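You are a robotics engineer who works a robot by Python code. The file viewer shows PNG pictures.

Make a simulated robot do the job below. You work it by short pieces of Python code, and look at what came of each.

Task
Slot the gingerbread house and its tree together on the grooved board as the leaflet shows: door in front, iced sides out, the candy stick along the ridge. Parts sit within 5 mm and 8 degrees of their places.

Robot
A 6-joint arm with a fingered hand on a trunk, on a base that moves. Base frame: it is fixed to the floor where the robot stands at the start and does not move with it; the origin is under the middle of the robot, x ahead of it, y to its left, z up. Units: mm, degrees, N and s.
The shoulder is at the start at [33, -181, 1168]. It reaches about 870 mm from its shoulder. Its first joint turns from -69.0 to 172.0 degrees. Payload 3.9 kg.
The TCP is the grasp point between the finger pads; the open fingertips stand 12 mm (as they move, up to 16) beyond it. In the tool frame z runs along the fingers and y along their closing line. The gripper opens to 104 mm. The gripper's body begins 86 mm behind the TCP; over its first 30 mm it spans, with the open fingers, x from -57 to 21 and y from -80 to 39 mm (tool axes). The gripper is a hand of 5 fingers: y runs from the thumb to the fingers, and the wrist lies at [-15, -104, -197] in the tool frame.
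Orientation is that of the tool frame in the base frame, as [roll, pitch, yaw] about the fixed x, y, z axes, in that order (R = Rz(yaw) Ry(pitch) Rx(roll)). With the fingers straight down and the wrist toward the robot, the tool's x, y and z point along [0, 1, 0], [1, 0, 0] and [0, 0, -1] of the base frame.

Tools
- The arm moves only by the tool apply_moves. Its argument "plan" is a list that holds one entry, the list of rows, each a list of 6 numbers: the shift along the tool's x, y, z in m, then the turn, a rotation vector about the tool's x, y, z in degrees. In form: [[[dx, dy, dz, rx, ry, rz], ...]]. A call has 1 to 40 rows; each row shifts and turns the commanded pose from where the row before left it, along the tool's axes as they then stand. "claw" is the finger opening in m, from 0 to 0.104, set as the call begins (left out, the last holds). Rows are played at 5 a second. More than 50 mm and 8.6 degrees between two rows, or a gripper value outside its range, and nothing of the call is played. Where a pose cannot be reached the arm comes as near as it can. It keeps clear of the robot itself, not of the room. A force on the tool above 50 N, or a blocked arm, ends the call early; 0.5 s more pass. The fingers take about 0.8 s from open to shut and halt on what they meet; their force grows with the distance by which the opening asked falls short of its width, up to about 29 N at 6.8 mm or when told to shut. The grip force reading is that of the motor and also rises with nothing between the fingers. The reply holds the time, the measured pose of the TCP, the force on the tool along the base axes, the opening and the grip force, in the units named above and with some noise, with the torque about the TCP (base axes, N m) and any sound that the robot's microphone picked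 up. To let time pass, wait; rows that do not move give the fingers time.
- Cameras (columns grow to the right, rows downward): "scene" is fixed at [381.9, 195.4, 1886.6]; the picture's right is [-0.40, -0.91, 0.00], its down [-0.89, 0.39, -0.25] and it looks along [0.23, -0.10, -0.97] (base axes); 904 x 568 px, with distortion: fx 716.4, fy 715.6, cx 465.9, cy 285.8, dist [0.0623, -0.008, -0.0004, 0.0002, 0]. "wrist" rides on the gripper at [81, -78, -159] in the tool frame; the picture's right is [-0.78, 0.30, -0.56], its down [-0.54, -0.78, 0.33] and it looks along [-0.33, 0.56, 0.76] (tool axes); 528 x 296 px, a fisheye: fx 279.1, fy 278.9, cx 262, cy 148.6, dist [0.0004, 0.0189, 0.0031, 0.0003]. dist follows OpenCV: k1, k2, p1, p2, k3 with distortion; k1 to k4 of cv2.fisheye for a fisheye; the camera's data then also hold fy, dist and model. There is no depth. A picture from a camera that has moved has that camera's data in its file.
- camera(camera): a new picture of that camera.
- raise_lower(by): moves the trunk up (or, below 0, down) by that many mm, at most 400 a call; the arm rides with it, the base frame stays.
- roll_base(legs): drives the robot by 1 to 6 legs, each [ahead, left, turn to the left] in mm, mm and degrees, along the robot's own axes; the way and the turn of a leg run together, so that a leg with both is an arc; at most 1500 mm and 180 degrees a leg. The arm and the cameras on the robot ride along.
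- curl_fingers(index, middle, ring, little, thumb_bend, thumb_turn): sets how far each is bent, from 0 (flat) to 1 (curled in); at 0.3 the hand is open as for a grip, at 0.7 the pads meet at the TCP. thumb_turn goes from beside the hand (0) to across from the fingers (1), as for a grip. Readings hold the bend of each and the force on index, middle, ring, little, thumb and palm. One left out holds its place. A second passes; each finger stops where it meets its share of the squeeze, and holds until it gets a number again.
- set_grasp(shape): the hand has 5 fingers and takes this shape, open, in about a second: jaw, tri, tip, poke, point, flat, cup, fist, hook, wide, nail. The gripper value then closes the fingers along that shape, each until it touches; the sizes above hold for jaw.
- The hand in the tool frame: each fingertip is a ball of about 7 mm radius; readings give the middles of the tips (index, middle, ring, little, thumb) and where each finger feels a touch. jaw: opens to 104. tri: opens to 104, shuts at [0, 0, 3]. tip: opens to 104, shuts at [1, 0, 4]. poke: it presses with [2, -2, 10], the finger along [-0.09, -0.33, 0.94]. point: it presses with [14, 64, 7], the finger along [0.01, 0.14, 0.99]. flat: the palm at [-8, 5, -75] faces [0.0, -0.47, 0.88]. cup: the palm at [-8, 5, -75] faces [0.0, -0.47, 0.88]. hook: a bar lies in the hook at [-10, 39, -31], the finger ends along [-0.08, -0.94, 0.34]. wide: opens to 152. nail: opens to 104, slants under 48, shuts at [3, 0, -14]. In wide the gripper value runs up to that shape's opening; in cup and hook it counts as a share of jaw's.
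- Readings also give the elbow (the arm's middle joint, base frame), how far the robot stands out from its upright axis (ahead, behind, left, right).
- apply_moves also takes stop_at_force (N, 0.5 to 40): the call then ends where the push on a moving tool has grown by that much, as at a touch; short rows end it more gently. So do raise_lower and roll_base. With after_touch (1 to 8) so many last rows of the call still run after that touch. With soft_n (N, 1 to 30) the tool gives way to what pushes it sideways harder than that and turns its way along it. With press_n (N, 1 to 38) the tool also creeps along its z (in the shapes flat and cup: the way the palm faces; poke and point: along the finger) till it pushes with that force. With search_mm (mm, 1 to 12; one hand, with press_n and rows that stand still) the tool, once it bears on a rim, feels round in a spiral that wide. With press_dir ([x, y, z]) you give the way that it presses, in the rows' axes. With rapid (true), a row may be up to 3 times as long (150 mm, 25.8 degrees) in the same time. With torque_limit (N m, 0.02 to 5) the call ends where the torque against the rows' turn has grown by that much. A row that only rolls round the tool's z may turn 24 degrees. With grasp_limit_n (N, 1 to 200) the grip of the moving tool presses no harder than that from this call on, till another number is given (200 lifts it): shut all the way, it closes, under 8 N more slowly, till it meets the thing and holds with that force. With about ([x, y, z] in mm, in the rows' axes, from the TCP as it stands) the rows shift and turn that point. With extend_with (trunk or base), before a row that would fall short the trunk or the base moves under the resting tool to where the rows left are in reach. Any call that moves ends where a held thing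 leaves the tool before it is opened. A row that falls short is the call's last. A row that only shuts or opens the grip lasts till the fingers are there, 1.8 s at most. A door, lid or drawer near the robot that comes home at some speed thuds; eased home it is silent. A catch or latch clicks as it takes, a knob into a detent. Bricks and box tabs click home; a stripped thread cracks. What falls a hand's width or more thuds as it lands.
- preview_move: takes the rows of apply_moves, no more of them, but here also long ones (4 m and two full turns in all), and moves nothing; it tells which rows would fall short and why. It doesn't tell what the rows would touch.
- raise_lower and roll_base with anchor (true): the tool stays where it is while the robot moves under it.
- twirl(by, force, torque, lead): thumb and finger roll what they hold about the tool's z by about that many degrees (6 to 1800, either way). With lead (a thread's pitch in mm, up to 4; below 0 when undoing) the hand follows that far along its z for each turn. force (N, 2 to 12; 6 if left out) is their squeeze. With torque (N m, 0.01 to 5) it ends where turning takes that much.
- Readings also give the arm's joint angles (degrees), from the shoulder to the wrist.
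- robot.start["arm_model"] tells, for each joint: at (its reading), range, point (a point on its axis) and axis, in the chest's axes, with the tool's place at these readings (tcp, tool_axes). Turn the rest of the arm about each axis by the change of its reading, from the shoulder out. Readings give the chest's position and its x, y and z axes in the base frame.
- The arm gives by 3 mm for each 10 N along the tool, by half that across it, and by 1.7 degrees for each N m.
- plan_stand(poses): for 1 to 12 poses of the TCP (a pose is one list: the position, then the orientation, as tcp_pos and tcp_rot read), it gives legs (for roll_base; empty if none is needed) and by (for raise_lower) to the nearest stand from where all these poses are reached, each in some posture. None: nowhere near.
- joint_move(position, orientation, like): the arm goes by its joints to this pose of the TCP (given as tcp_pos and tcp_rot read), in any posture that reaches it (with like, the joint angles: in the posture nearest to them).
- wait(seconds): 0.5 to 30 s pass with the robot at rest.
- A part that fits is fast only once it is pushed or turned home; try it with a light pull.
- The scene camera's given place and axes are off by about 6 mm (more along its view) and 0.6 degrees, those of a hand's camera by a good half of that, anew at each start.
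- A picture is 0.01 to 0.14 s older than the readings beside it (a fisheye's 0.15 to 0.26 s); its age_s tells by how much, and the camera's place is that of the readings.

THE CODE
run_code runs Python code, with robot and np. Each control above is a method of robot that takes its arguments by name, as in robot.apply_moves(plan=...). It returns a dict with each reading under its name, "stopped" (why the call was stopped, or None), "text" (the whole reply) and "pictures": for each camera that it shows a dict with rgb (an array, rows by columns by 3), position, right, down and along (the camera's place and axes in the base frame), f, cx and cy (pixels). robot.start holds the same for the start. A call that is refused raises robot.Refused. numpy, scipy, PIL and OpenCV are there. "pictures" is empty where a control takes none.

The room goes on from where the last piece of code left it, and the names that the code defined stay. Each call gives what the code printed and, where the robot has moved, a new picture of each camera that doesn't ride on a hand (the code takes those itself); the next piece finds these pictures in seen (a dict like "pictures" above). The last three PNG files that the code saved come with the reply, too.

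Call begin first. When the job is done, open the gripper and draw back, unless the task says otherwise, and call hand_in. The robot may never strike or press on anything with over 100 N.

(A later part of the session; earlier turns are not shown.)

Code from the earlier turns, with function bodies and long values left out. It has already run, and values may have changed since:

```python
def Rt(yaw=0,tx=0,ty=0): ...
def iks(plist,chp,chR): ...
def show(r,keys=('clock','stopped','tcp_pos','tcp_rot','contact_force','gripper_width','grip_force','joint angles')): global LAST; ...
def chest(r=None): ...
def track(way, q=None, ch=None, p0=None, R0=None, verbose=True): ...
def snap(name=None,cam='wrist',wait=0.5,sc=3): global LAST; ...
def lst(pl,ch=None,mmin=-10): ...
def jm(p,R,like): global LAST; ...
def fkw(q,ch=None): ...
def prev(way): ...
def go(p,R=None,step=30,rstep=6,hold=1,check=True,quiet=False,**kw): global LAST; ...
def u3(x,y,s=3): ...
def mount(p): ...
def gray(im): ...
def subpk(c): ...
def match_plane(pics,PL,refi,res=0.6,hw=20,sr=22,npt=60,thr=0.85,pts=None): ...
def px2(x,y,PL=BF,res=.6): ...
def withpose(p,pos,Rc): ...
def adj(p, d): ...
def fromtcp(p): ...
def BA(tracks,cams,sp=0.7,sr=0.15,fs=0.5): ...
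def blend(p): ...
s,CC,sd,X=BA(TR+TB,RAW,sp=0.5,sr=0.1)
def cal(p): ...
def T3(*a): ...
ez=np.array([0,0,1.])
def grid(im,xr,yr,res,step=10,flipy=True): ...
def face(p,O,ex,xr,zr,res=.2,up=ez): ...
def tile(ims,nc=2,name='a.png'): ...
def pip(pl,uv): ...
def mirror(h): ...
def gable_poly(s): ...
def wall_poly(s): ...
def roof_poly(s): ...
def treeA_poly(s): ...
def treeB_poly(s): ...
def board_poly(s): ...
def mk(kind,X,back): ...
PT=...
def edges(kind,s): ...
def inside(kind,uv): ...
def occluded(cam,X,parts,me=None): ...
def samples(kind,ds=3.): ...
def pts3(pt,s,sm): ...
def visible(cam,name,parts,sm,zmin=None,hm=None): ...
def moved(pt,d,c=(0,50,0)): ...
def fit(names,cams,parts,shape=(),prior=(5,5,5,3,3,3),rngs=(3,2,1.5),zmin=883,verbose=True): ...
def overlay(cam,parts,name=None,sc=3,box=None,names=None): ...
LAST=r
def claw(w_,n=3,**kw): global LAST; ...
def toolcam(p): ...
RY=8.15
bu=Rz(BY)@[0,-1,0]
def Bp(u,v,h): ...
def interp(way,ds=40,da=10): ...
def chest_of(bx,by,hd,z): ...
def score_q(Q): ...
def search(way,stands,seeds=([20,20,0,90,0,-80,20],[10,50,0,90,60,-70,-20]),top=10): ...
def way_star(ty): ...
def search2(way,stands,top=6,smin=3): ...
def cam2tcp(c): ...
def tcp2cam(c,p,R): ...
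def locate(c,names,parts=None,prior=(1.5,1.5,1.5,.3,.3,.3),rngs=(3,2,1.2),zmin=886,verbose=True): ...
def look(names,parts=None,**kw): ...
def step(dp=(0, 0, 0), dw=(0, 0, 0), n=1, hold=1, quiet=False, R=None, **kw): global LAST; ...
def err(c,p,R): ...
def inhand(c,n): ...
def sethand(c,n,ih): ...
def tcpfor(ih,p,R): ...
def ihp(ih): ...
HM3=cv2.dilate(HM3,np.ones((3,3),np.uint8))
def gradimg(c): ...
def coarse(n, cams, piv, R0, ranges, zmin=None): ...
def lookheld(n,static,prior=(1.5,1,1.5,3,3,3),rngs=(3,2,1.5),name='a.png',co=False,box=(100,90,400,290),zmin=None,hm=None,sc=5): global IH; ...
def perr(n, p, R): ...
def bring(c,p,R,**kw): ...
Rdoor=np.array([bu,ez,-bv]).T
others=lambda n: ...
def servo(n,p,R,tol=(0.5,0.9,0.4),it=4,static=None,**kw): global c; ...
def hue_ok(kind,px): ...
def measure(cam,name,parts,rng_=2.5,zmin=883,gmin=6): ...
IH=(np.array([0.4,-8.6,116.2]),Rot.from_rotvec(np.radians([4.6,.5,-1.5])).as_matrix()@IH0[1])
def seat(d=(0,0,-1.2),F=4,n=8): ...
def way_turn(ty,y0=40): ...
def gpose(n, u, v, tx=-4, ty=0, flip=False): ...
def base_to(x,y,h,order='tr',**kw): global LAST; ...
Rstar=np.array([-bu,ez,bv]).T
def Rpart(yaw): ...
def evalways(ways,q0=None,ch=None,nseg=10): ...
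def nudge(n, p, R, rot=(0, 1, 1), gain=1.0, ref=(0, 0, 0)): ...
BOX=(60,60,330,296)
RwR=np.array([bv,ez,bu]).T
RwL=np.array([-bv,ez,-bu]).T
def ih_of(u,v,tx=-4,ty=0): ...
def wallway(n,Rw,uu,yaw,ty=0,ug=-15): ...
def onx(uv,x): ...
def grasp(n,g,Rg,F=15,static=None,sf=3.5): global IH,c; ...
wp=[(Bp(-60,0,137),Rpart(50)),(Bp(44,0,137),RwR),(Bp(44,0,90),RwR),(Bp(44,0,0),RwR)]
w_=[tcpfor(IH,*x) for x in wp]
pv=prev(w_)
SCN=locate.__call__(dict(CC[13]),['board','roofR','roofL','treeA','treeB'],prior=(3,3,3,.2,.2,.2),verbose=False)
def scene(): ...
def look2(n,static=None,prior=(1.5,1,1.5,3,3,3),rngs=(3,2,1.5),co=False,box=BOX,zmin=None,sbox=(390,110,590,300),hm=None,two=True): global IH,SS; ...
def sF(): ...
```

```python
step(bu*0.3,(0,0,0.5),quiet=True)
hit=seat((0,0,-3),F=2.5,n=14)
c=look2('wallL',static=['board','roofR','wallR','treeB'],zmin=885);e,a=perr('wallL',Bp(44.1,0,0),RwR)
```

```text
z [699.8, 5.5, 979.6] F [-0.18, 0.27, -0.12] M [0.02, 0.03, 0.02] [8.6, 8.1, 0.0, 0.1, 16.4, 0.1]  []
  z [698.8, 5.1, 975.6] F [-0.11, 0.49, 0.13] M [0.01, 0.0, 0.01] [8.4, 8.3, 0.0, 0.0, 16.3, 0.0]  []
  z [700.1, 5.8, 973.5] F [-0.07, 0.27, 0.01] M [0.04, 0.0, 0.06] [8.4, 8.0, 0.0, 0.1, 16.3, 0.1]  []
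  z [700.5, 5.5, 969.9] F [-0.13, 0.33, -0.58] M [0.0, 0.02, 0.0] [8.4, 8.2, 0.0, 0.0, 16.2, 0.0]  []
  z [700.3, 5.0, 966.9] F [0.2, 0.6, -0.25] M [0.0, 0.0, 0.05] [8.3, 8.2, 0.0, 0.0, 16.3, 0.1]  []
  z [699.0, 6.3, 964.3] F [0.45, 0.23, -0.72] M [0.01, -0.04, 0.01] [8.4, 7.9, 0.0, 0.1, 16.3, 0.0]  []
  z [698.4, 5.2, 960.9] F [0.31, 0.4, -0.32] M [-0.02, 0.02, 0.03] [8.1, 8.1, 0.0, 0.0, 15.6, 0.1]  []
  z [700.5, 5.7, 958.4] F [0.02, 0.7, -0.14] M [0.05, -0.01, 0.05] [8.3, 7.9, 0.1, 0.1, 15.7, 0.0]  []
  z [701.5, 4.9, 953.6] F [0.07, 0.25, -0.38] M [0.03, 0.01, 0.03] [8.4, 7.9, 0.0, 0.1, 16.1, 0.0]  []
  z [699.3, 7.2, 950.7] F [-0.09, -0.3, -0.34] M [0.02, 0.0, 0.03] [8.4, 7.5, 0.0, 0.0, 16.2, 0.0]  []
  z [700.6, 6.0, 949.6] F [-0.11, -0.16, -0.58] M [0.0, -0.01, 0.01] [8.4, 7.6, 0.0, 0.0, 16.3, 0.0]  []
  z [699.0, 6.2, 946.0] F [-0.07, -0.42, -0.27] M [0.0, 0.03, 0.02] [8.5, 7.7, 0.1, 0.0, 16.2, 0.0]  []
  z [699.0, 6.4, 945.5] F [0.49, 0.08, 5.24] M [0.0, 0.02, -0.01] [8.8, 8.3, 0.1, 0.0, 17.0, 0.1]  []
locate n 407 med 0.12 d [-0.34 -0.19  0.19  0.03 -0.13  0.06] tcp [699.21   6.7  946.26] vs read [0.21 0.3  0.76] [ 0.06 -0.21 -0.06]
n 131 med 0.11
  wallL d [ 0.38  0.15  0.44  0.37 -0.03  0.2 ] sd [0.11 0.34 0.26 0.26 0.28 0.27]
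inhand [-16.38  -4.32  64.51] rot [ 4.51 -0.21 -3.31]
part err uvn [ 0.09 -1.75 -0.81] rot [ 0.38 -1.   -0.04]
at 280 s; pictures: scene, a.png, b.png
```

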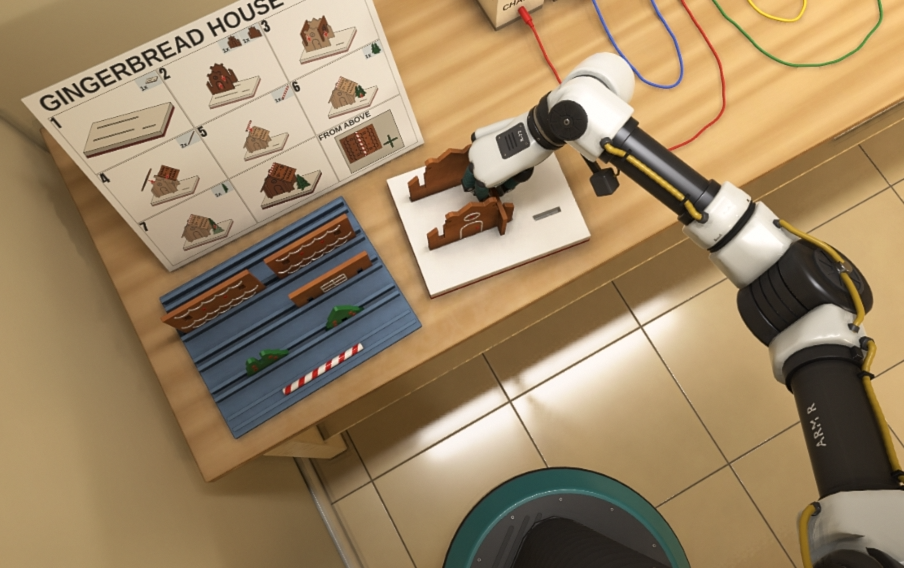

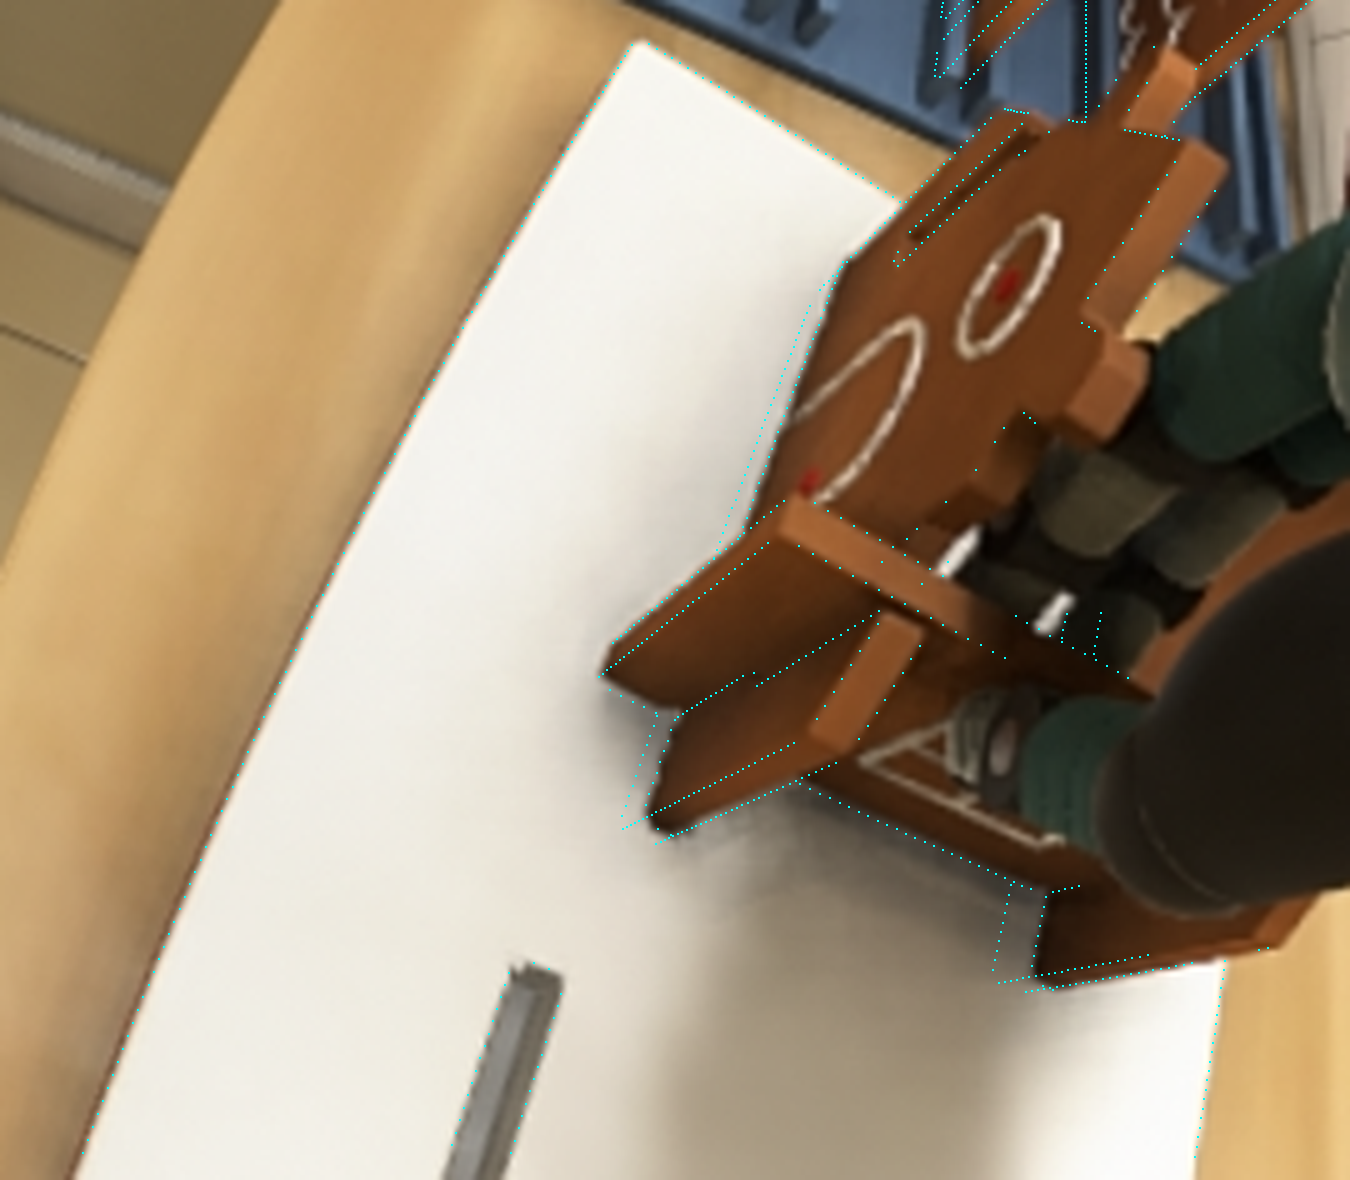

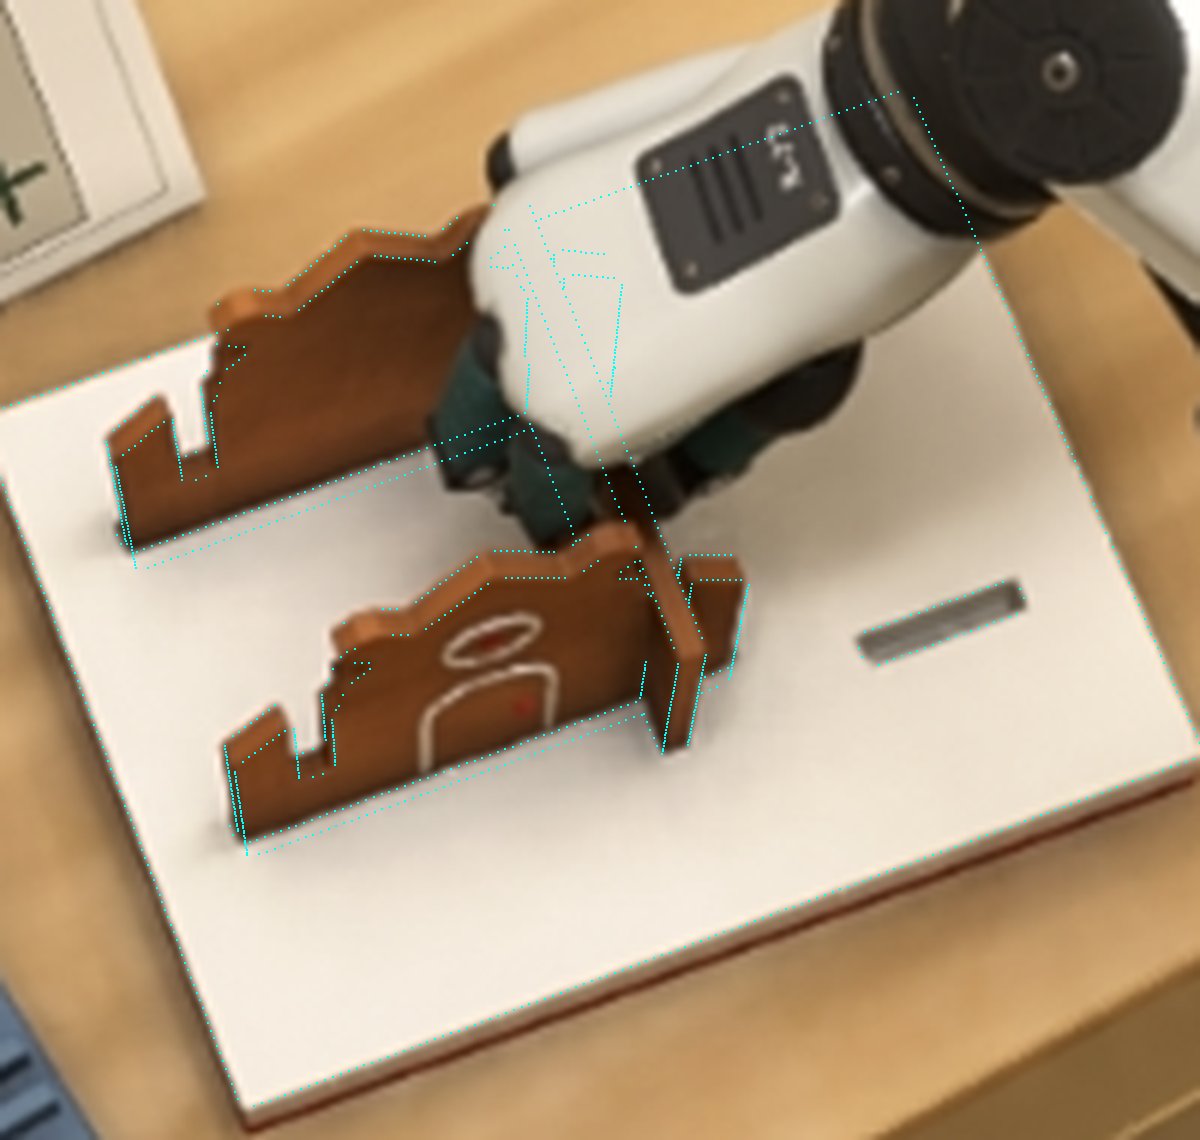

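```python
step(ez*2,hold=2,quiet=True);sF()
claw(16,n=4)
r=step((0,0,70),n=10,stop_at_force=3);sF()
step((0,0,50),n=3,quiet=True)
RK=['board','roofR','roofL','wallR','treeA','treeB']
V1=look(RK)
go((700,110,1080),Rt(50,-4));V2=look(RK)
go((700,150,1080),Rt(10,-4));V3=look(RK)
SS=scene()
fit(['door','star','wallL'],[V1,V2,V3,SS],PT,prior=(1,1,1,2,1,1),zmin=886)
perr('door',Bp(0,-40,0),Rdoor);perr('star',Bp(0,40,0),Rstar);perr('wallL',Bp(44,0,0),RwR)
ch=chest_of(70,140,60,1260)
lst({'a':((640,250,1100),Rt(8,-4)),'b':((620,250,1120),Rt(-30,-4)),'c':((600,220,1150),Rt(8,15)),'d':((600,220,1150),Rt(-20,10))},ch=ch,mmin=0)
```

```text
z [699.2, 6.4, 945.7] F [-0.98, -0.11, 2.57] M [0.01, -0.01, 0.01] [8.5, 8.1, 0.0, 0.0, 16.7, 0.0]  []
w 15.1 F 0.0 [0.0, 0.0, 0.0, 0.0, 0.1, 0.0] [[8.5, 14.9, 4.7], [-8.9, 14.6, 3.7], [-24.6, -6.7, -56.4], [-35.8, -7.9, -62.2], [0.4, -16.7, 2.9]] [0.2, -0.2, 0.8] None
{'stopped': None, 'tcp_pos': [698.0, 5.9, 1015.1], 'tcp_rot': [175.3, -0.7, 173.1], 'contact_force': [-0.3, -0.3, -0.5], 'mean force': None, 'gripper_width': 15.1, 'grip_force': 0.0}
  z [698.0, 5.9, 1015.1] F [-0.3, -0.3, -0.5] M [0.01, 0.0, 0.01] [0.0, 0.0, 0.0, 0.0, 0.0, 0.0]  []
locate n 684 med 0.13 d [-0.02 -0.34 -0.15  0.02 -0.03 -0.05] tcp [ 698.72    6.38 1065.95] vs read [ 0.52 -0.22  1.25] [ 0.01 -0.07 -0.08]
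{'clock': 290.0, 'stopped': None, 'tcp_pos': [701.4, 110.3, 1080.9], 'tcp_rot': [175.7, 0.4, 140.1], 'contact_force': [0.1, 0.4, 0.6], 'gripper_width': 14.6, 'grip_force': 0.0, 'joint angles': [22.2, 48.8, 0.0, 103.5, 51.8, -79.2, 1.9]}
locate n 583 med 0.14 d [-0.49  0.52 -0.26 -0.08 -0.08  0.09] tcp [ 700.47  110.26 1081.23] vs read [-1.03 -0.04  0.43] [-0.12 -0.15  0.12]
{'clock': 292.4, 'stopped': None, 'tcp_pos': [698.6, 149.8, 1080.9], 'tcp_rot': [176.2, 0.0, 99.8], 'contact_force': [-0.3, 0.1, 0.5], 'gripper_width': 14.6, 'grip_force': 0.0, 'joint angles': [31.4, 21.2, 0.0, 100.7, 1.3, -95.7, 26.6]}
locate n 608 med 0.1 d [0.12 0.57 0.51 0.04 0.11 0.03] tcp [ 698.09  149.81 1079.94] vs read [-0.51 -0.09 -0.96] [0.03 0.11 0.02]
n 817 med 0.15
  door d [-1.06 -0.28 -0.02 -0.04 -0.02 -0.1 ] sd [0.09 0.26 0.09 0.11 0.08 0.14]
  star d [-0.08 -0.19  0.27 -0.06 -0.16 -0.07] sd [0.09 0.46 0.19 0.21 0.15 0.17]
  wallL d [ 0.17 -0.14 -0.24  0.1   0.12 -0.02] sd [0.16 0.21 0.09 0.24 0.1  0.3 ]
part err uvn [ -0.73 -15.52   0.13] rot [-0.04  0.02 -0.14]
part err uvn [ -0.5  -15.46   0.04] rot [0.02 0.1  0.02]
part err uvn [ 0.26 -1.89 -1.03] rot [ 0.48 -0.88 -0.05]
a []
b [([-14, 138, 134, 86, -77, 146], 9), ([-17, 141, 110, -87, 74, -56], 5)]
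c []
d [([8, 114, 113, -92, 92, -79], 23), ([15, 98, 137, 82, -109, 122], 6)]
at 293 s; pictures: scene
```

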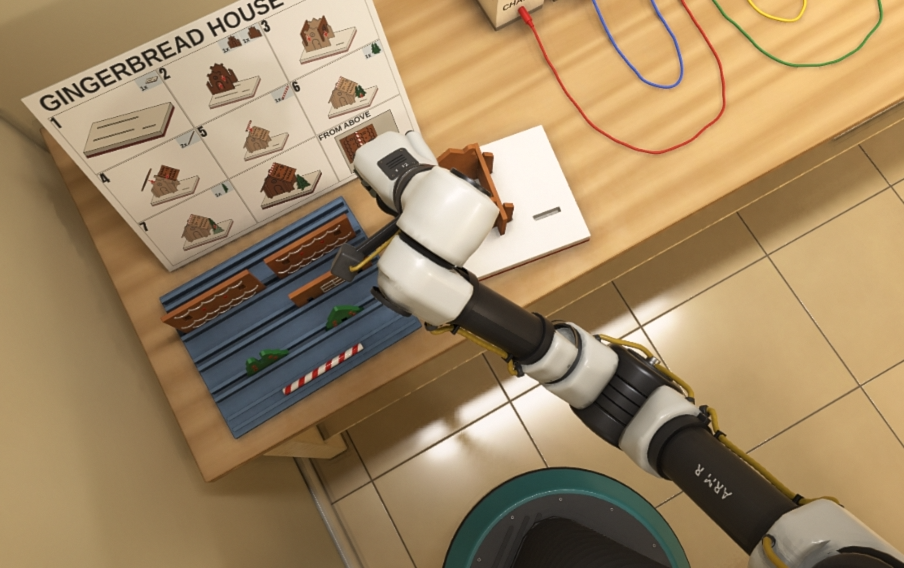

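```python
SEEDS=np.array([[a,b,0,c,d,e,f] for a,b in((40,10),(20,70),(-30,130),(10,110)) for c in (100,) for d in (-120,-40,40,120) for e in (-80,80) for f in (-60,60)],float)
def hand_pts(p,R): return p+np.array([[0,0,10],[83,-83,-158],[-58,40,-60],[0,-60,0]])@R.T
q0=np.array(LAST['joint angles'])
out=[]
for P in [(560,50,1200),(560,120,1200),(600,100,1180),(540,0,1220),(620,50,1220)]:
  for yaw in (-20,-40,-60):
    for tx in (0,15):
        Q,M=iks([(P,Rt(yaw,tx))],*chest())
        for q,m in zip(Q[0],M[0]):
            if m>12 and q[1]>90 and q[5]>30 and q[4]<0:
                pts=np.array([fkw(q0+(q-q0)*k)[0] for k in np.linspace(0,1,13)])
                a,b=pts[0],pts[-1];tt=np.clip((pts-a)@(b-a)/((b-a)@(b-a)),0,1);dev=np.linalg.norm(pts-a-tt[:,None]*(b-a),axis=1).max()
                out.append((dev.round(),P,yaw,tx,q.round(),pts.min(0).round(),pts.max(0).round()));break
for o in sorted(out,key=lambda o:o[0])[:8]: print(o)
```

```text
(np.float64(262.0), (620, 50, 1220), -40, 15, array([-17., 134.,   0.,  91., -69.,  70., -90.]), array([ 620.,  -25., 1082.]), array([ 825.,  164., 1419.]))
(np.float64(268.0), (620, 50, 1220), -20, 15, array([ -13.,  130.,    0.,   93.,  -72.,   66., -109.]), array([ 620.,  -25., 1082.]), array([ 821.,  171., 1433.]))
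(np.float64(279.0), (620, 50, 1220), -20, 0, array([-11., 135.,   0., 104., -89.,  62., -91.]), array([ 618.,  -21., 1082.]), array([ 806.,  201., 1471.]))
(np.float64(306.0), (560, 50, 1200), -60, 15, array([-15., 135.,   0., 103., -70.,  76., -62.]), array([ 560.,   -1., 1082.]), array([ 813.,  194., 1431.]))
(np.float64(312.0), (560, 50, 1200), -40, 15, array([-11., 131.,   0., 106., -76.,  72., -79.]), array([ 560.,   -0., 1082.]), array([ 809.,  203., 1451.]))
(np.float64(319.0), (560, 50, 1200), -20, 15, array([ -6., 125.,   0., 107., -81.,  70., -97.]), array([ 560.,    2., 1082.]), array([ 806.,  209., 1467.]))
(np.float64(321.0), (540, 0, 1220), -60, 15, array([  1., 119.,   0., 108., -81.,  92., -62.]), array([ 540.,   -0., 1082.]), array([ 805.,  203., 1465.]))
(np.float64(327.0), (560, 50, 1200), -20, 0, array([ -7., 134.,   0., 117., -93.,  66., -80.]), array([ 548.,   -3., 1082.]), array([ 793.,  228., 1494.]))
at 293 s; pictures: none, as the robot has not moved
```

```python
def jmq(q):
    p_,R_,_=fkw(np.array(q,float));return jm(p_,R_,q)
q1=np.array([-11,131,0,106,-80,72,-79.]);q0=np.array(LAST['joint angles'])
for k in np.linspace(0,1,9):
    a,b,cc_=fkw(q0+(q1-q0)*k);h=hand_pts(a,b);print(a.round(),h.min(0).round(),h.max(0).round(),cc_[2].round())
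for k in (0.38,0.72,1):
    q=q0+(q1-q0)*k;r=jmq(q)
    if np.abs(np.array(r['joint angles'])-q).max()>15: print('other posture');break
```

```text
[ 696.  152. 1082.] [ 589.  102. 1072.] [ 741.  218. 1234.] [ 373.   -0. 1075.]
[ 778.   50. 1166.] [ 612.   29. 1140.] [ 788.  141. 1255.] [ 388.  -79. 1092.]
[ 807.   -2. 1290.] [ 634.  -43. 1225.] [ 816.   65. 1374.] [ 397. -150. 1129.]
[ 788.   21. 1403.] [ 653.  -35. 1262.] [ 797.   79. 1442.] [ 399. -208. 1183.]
[ 735.  100. 1452.] [ 663.  -33. 1326.] [ 742.  152. 1476.] [ 398. -246. 1250.]
[ 672.  179. 1415.] [ 608.  -16. 1348.] [ 676.  186. 1464.] [ 394. -262. 1325.]
[ 618.  202. 1318.] [ 578.   41. 1257.] [ 638.  212. 1429.] [ 389. -255. 1401.]
[ 584.  146. 1225.] [ 546.   55. 1214.] [ 610.  174. 1416.] [ 382. -224. 1471.]
[ 571.   40. 1197.] [ 524.  -36. 1188.] [ 582.  138. 1368.] [ 372. -174. 1531.]
{'clock': 296.5, 'stopped': None, 'tcp_pos': [786.8, 22.7, 1406.1], 'tcp_rot': [18.1, 68.3, -1.6], 'contact_force': [0.5, 0.1, -0.1], 'gripper_width': 14.5, 'grip_force': 0.1, 'joint angles': [-9.6, 96.2, 0.0, 101.7, -39.1, -45.9, 32.5]}
other posture
at 296 s; pictures: scene
```

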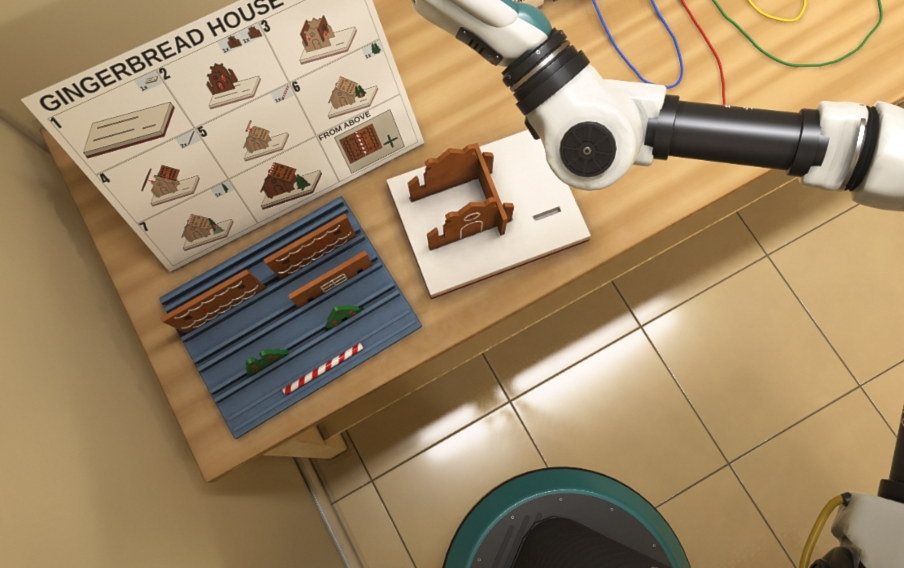

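```python
q0=np.array(LAST['joint angles'])
for k in np.linspace(0,1,7):
    a,b,cc_=fkw(q0+(q1-q0)*k);h=hand_pts(a,b);print(a.round(),h.min(0).round(),h.max(0).round(),cc_[2].round())
for k in (0.7,1):
    q=q0+(q1-q0)*k;r=jmq(q)
    if np.abs(np.array(r['joint angles'])-q).max()>15: print('other posture');break
```

```text
[ 783.   24. 1410.] [ 649.  -32. 1267.] [ 791.   83. 1447.] [ 397. -260. 1352.]
[ 753.  111. 1408.] [ 649.  -15. 1299.] [ 761.  167. 1433.] [ 398. -252. 1385.]
[ 710.  177. 1373.] [ 632.   -9. 1328.] [ 716.  200. 1423.] [ 396. -242. 1416.]
[ 663.  204. 1313.] [ 596.   23. 1255.] [ 667.  213. 1388.] [ 393. -229. 1447.]
[ 622.  186. 1249.] [ 577.   72. 1210.] [ 634.  209. 1409.] [ 388. -213. 1476.]
[ 592.  125. 1203.] [ 554.   34. 1195.] [ 609.  161. 1399.] [ 381. -196. 1504.]
[ 570.   38. 1196.] [ 524.  -39. 1186.] [ 582.  136. 1367.] [ 372. -177. 1529.]
{'clock': 299.4, 'stopped': None, 'tcp_pos': [614.3, 175.5, 1237.6], 'tcp_rot': [-120.2, -28.2, 7.4], 'contact_force': [0.5, 0.3, 0.1], 'gripper_width': 14.5, 'grip_force': 0.1, 'joint angles': [-9.8, 120.7, 0.0, 105.4, -68.3, 37.2, -44.9]}
{'clock': 301.8, 'stopped': None, 'tcp_pos': [570.3, 39.5, 1196.5], 'tcp_rot': [-168.9, 0.5, 52.3], 'contact_force': [-0.1, 0.7, 0.2], 'gripper_width': 14.5, 'grip_force': 0.1, 'joint angles': [-10.5, 131.4, 0.0, 106.6, -79.8, 72.1, -78.8]}
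at 302 s; pictures: scene
```

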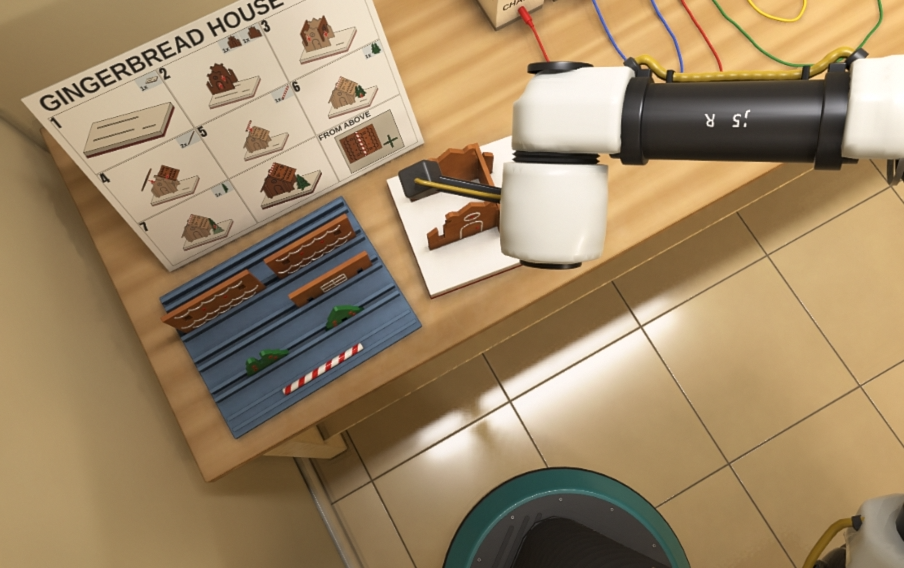

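```python
base_to(70,145,59,order='tr')
LAST=robot.raise_lower(by=-70);show(LAST,('stopped','tcp_pos','chest position','joint angles'))
g,Rg=gpose('wallR',-15,63,tx=-8)
ih=ih_of(-15,63,-5)
way=[((660,260,1050),Rt(-10,-4)),(g+[0,0,45],Rg),(g,Rg),(g+[0,0,50],Rg)]+[tcpfor(ih,*x) for x in [((680,220,975),Rpart(-10)),((700,190,975),Rpart(-50)),(Bp(-100,0,95),RwL),(Bp(-44,0,95),RwL),(Bp(-44,0,0),RwL)]]
track(way);print(prev(way)['text'])
```

```text
{'stopped': None, 'tcp_pos': [608.2, 261.1, 1195.9], 'tcp_rot': [-168.7, 0.4, 70.4], 'robot x, y, heading': [72.7, 148.8, 59.2], 'chest position': [61.9, 120.6, 1322.0], 'joint angles': [-10.5, 131.3, 0.0, 106.6, -79.9, 72.2, -78.9], 'contact_force': [-0.2, 0.6, -1.0]}
{'stopped': None, 'tcp_pos': [607.8, 261.6, 1127.6], 'chest position': [64.9, 125.9, 1250.3], 'joint angles': [-7.1, 129.8, 0.0, 107.8, -81.0, 74.0, -78.5]}
[ 660.  260. 1050.] margin 15 err 0.0 [ -22.  132.  110. -105.   63.  -66.]
[681.42 274.2  976.4 ] margin 16 err 0.0 [ -34.  131.  111. -129.   50.  -59.]
[681.42 274.2  931.4 ] margin 10 err 0.0 [ -46.  137.  109. -135.   46.  -44.]
[681.42 274.2  981.4 ] margin 13 err 0.0 [ -33.  130.  111. -128.   50.  -61.]
[ 681.9   234.9  1040.45] margin 21 err 0.0 [ -17.  120.  110. -114.   69.  -72.]
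[ 711.03  200.19 1040.45] margin 16 err 0.0 [-32. 131.  92. -90.  77. -53.]
[ 736.73  149.1  1043.71] margin 16 err 0.0 [-42. 129.  67. -69.  93. -41.]
[ 734.13   93.16 1043.71] margin 17 err 0.0 [-31. 117.  73. -83.  98. -41.]
[734.13  93.16 948.71] margin 16 err 0.0 [-50. 121.  70. -75.  83. -38.]
every row is in reach
fingertips at the last pose, as now bent (base frame): [[743.0, 77.0, 945.0], [725.0, 77.0, 945.0], [710.0, 105.0, 1003.0], [699.0, 107.0, 1009.0], [736.0, 108.0, 943.0]]
at 306 s; pictures: scene
```

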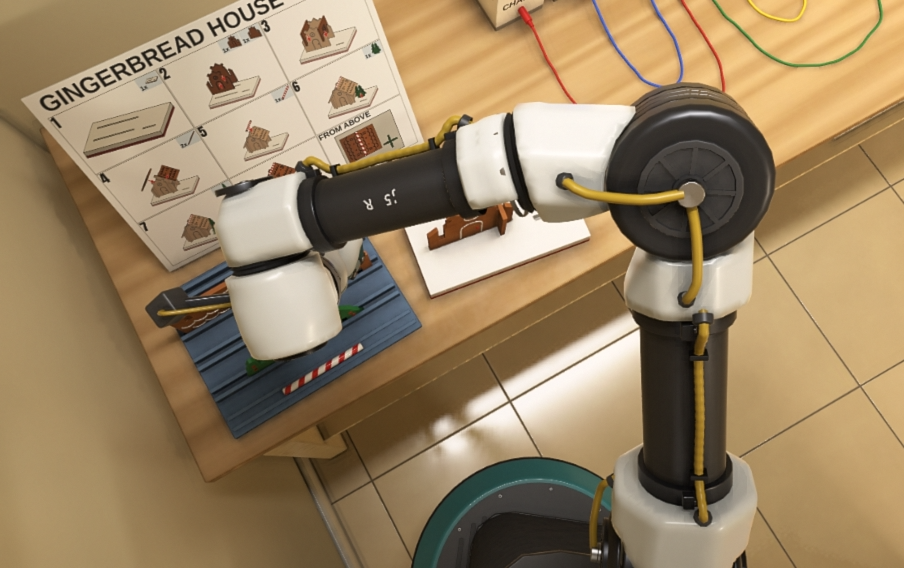

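```python
go(*way[0],step=25,rstep=5,hold=0);go(*way[1],step=20,rstep=5)
c=look(list(PT));dp,dw=err(c,g+[0,0,22],Rg);print(dp,dw);step(dp,dw,n=5,stop_at_force=3,hold=2)
c=look(list(PT));print(err(c,g+[0,0,22],Rg))
grasp('wallR',g,Rg,F=18)
step((0,0,20),n=4,stop_at_force=6);step((0,0,25),n=2)
c=lookheld('wallR',others('wallR'),co=True,box=BOX)
```

```text
{'clock': 307.2, 'stopped': None, 'tcp_pos': [659.1, 259.1, 1048.9], 'tcp_rot': [176.4, 0.3, 80.2], 'contact_force': [0.2, -0.2, -1.0], 'gripper_width': 14.5, 'grip_force': 0.0, 'joint angles': [-20.8, 131.0, 0.0, 111.1, -105.5, 63.3, -66.5]}
{'clock': 308.7, 'stopped': None, 'tcp_pos': [682.5, 274.2, 976.2], 'tcp_rot': [171.2, 0.0, 97.9], 'contact_force': [0.8, 1.9, 0.4], 'gripper_width': 14.5, 'grip_force': 0.1, 'joint angles': [-33.9, 130.8, 0.0, 111.6, -129.6, 50.7, -57.9]}
locate n 383 med 0.15 d [ 0.35 -0.07  0.42 -0.05 -0.12 -0.01] tcp [683.54 274.09 976.33] vs read [ 1.04 -0.01  0.13] [-0.09 -0.06 -0.01]
[ -2.12   0.12 -22.93] [0.03 0.51 0.28]
{'stopped': None, 'tcp_pos': [680.7, 275.6, 952.5], 'tcp_rot': [171.4, -0.1, 98.4], 'contact_force': [1.2, 1.0, -0.7], 'mean force': [0.25, -0.39, -0.22], 'gripper_width': 14.5, 'grip_force': 0.1}
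locate n 370 med 0.19 d [ 0.51  0.51  0.06 -0.07 -0.16  0.05] tcp [681.09 273.86 952.99] vs read [ 0.39 -1.74  0.29] [-0.15 -0.19 -0.  ]
(array([0.33, 0.35, 0.41]), array([ 0.01,  0.42, -0.23]))
{'stopped': None, 'tcp_pos': [681.9, 275.4, 932.1], 'tcp_rot': [172.0, -0.3, 97.9], 'contact_force': [-1.0, 0.0, -0.4], 'mean force': [-0.2, 0.05, -0.15], 'gripper_width': 14.5, 'grip_force': 0.0}
[0.0, 0.0, 0.0, 0.0, 0.1, 0.0]
locate n 347 med 0.18 d [-0.07  0.58  0.07 -0.08 -0.05  0.02] tcp [681.93 275.29 932.48] vs read [ 0.03 -0.11  0.38] [-0.05 -0.12  0.03]
[-0.51 -1.08 -1.08] [-0.19 -0.27  0.24]
w 11.7 F 0.1 [0.0, 0.0, 0.0, 0.0, 0.0, 0.0] [[9.4, 13.6, 4.3], [-8.7, 13.2, 3.7], [-25.2, -7.6, -55.4], [-35.8, -7.9, -62.2], [0.1, -13.3, 2.7]] [-0.1, 0.3, 0.7] None
w 1.9 F 18.1 [8.7, 8.1, 0.1, 0.0, 17.0, 0.0] [[9.7, 8.1, 4.2], [-10.0, 8.9, 3.5], [-25.3, -7.3, -63.4], [-36.4, -6.8, -67.8], [0.9, -8.3, 3.2]] [-1.0, 0.0, -0.2] None
locate n 304 med 0.22 d [-0.55  0.81 -0.06 -0.07 -0.17  0.04] tcp [680.86 274.35 930.81] vs read [-0.04 -0.75 -0.09] [-0.16 -0.25 -0.08]
inhand [-15.45  -7.32  64.37] rot [ 7.77 -0.19 -0.26]
{'stopped': None, 'tcp_pos': [680.3, 274.6, 951.0], 'tcp_rot': [171.9, -0.3, 97.9], 'contact_force': [0.8, 0.9, -0.7], 'mean force': None, 'gripper_width': 2.3, 'grip_force': 17.9}
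{'stopped': None, 'tcp_pos': [680.7, 275.0, 975.3], 'tcp_rot': [172.0, -0.3, 97.8], 'contact_force': [1.0, -1.0, 0.4], 'mean force': None, 'gripper_width': 2.2, 'grip_force': 17.9}
locate n 346 med 0.14 d [ 0.31 -0.04 -0.21 -0.02 -0.1   0.13] tcp [682.08 274.93 975.34] vs read [ 0.98 -0.47  0.34] [-0.13 -0.02  0.04]
coarse (np.float64(-2.0), np.float64(-2.0), np.float64(0.0))
n 102 med 0.18
  wallR d [ 0.52  0.43  0.68  0.5  -0.65 -1.09] sd [0.21 0.73 0.45 0.23 0.23 0.26]
inhand [-17.15  -5.36  63.6 ] rot [ 5.26 -1.13  0.57]
at 320 s; pictures: scene, a.png
```

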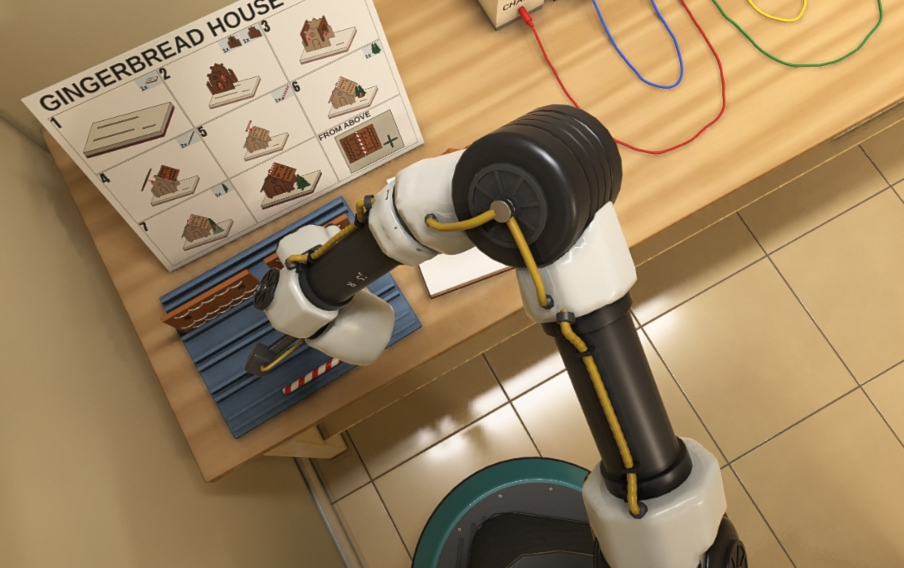

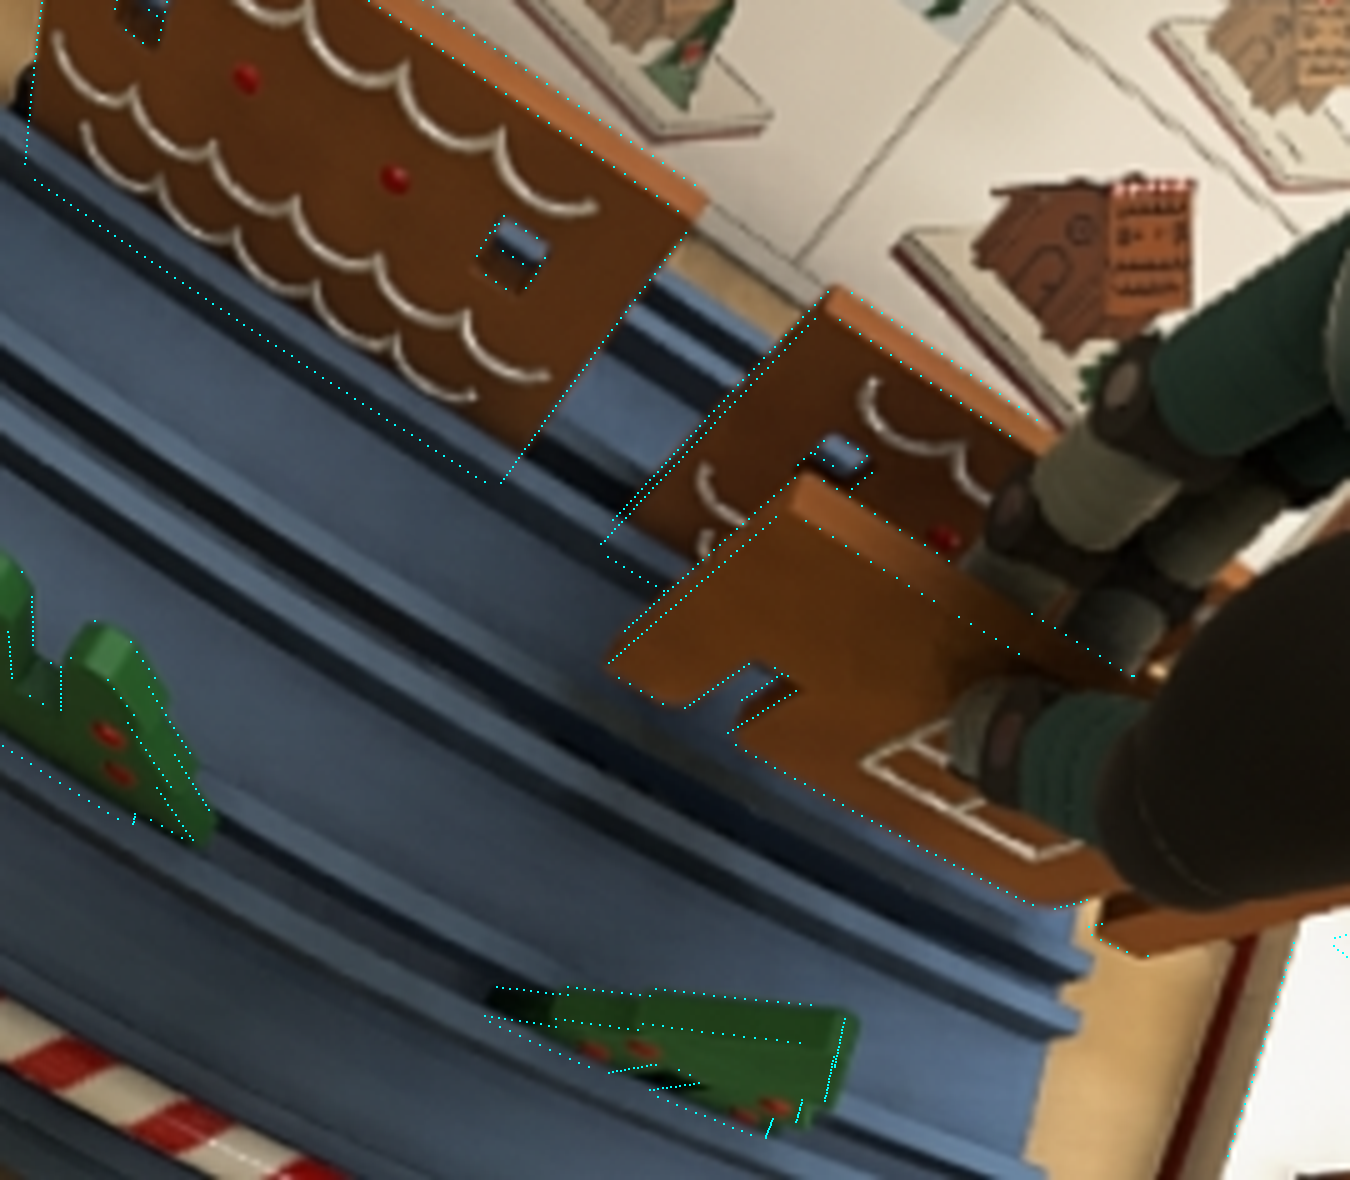

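```python
for x in [(np.r_[PT['wallR']['p'][:2],980],Rpart(RY)),((680,220,980),Rpart(-10)),((700,190,980),Rpart(-50)),(Bp(-100,0,100),RwL),(Bp(-47,0,100),RwL)]:
    go(*tcpfor(IH,*x),step=20,rstep=5,hold=0)
c=look2('wallR',co=True,two=False);perr('wallR',Bp(-44,0,0),RwL)
nudge('wallR',Bp(-43.9,0,85),RwL,rot=(1,1,1))
c=look2('wallR',two=False);perr('wallR',Bp(-43.9,0,0),RwL);
```

```text
{'clock': 321.0, 'stopped': None, 'tcp_pos': [685.2, 274.0, 1044.0], 'tcp_rot': [175.1, -0.8, 99.3], 'contact_force': [-0.9, 0.3, -0.3], 'gripper_width': 1.6, 'grip_force': 18.0, 'joint angles': [-13.4, 116.4, 0.0, 110.3, -117.0, 59.0, -87.8]}
{'clock': 322.6, 'stopped': None, 'tcp_pos': [682.0, 233.9, 1044.2], 'tcp_rot': [174.7, -1.6, 80.5], 'contact_force': [-0.5, -0.3, 0.5], 'gripper_width': 3.4, 'grip_force': 18.0, 'joint angles': [-12.5, 115.4, 0.0, 112.5, -116.7, 72.8, -72.8]}
{'clock': 324.8, 'stopped': None, 'tcp_pos': [712.2, 200.6, 1043.8], 'tcp_rot': [174.4, -1.1, 40.4], 'contact_force': [0.0, 0.4, -1.1], 'gripper_width': 3.5, 'grip_force': 18.1, 'joint angles': [-30.1, 131.1, 0.0, 93.6, -91.3, 77.7, -50.7]}
{'clock': 328.0, 'stopped': None, 'tcp_pos': [736.9, 151.1, 1048.6], 'tcp_rot': [174.8, -0.6, -1.8], 'contact_force': [-0.8, 0.6, -0.3], 'gripper_width': 3.2, 'grip_force': 18.4, 'joint angles': [-40.1, 128.7, 0.0, 69.5, -71.1, 93.4, -40.2]}
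{'clock': 329.2, 'stopped': None, 'tcp_pos': [733.7, 94.7, 1047.4], 'tcp_rot': [174.5, -1.3, -2.3], 'contact_force': [-1.0, 0.5, 0.2], 'gripper_width': 3.2, 'grip_force': 17.5, 'joint angles': [-28.1, 116.9, 0.0, 75.7, -85.6, 99.4, -38.3]}
locate n 446 med 0.14 d [-1.21 -0.87  0.44  0.1  -0.06  0.12] tcp [ 734.45   94.28 1047.5 ] vs read [ 0.45 -0.32  0.2 ] [0.1  0.11 0.05]
coarse (np.float64(-1.0), np.float64(1.0), np.float64(-3.0))
n 110 med 0.19
  wallR d [ 0.26 -0.12  0.78  1.07 -0.97 -0.4 ] sd [0.25 0.77 0.44 0.23 0.25 0.26]
inhand [-16.28  -3.26  64.11] rot [ 3.17  0.13 -1.49]
part err uvn [-0.33 99.79 -1.05] rot [ 2.25  1.88 -1.25]
locate n 434 med 0.14 d [-1.05 -1.02  1.    0.09 -0.09  0.13] tcp [ 735.71   91.49 1032.18] vs read [ 0.01 -0.71 -0.32] [ 0.07  0.15 -0.01]
n 103 med 0.19
  wallR d [-0.13  0.05  0.03  0.06  0.03 -0.01] sd [0.26 0.79 0.42 0.24 0.29 0.28]
inhand [-16.13  -3.24  64.06] rot [ 3.11  0.14 -1.51]
part err uvn [-0.46 84.8  -0.64] rot [ 0.03  0.06 -0.05]
at 331 s; pictures: scene, a.png, b.png
```

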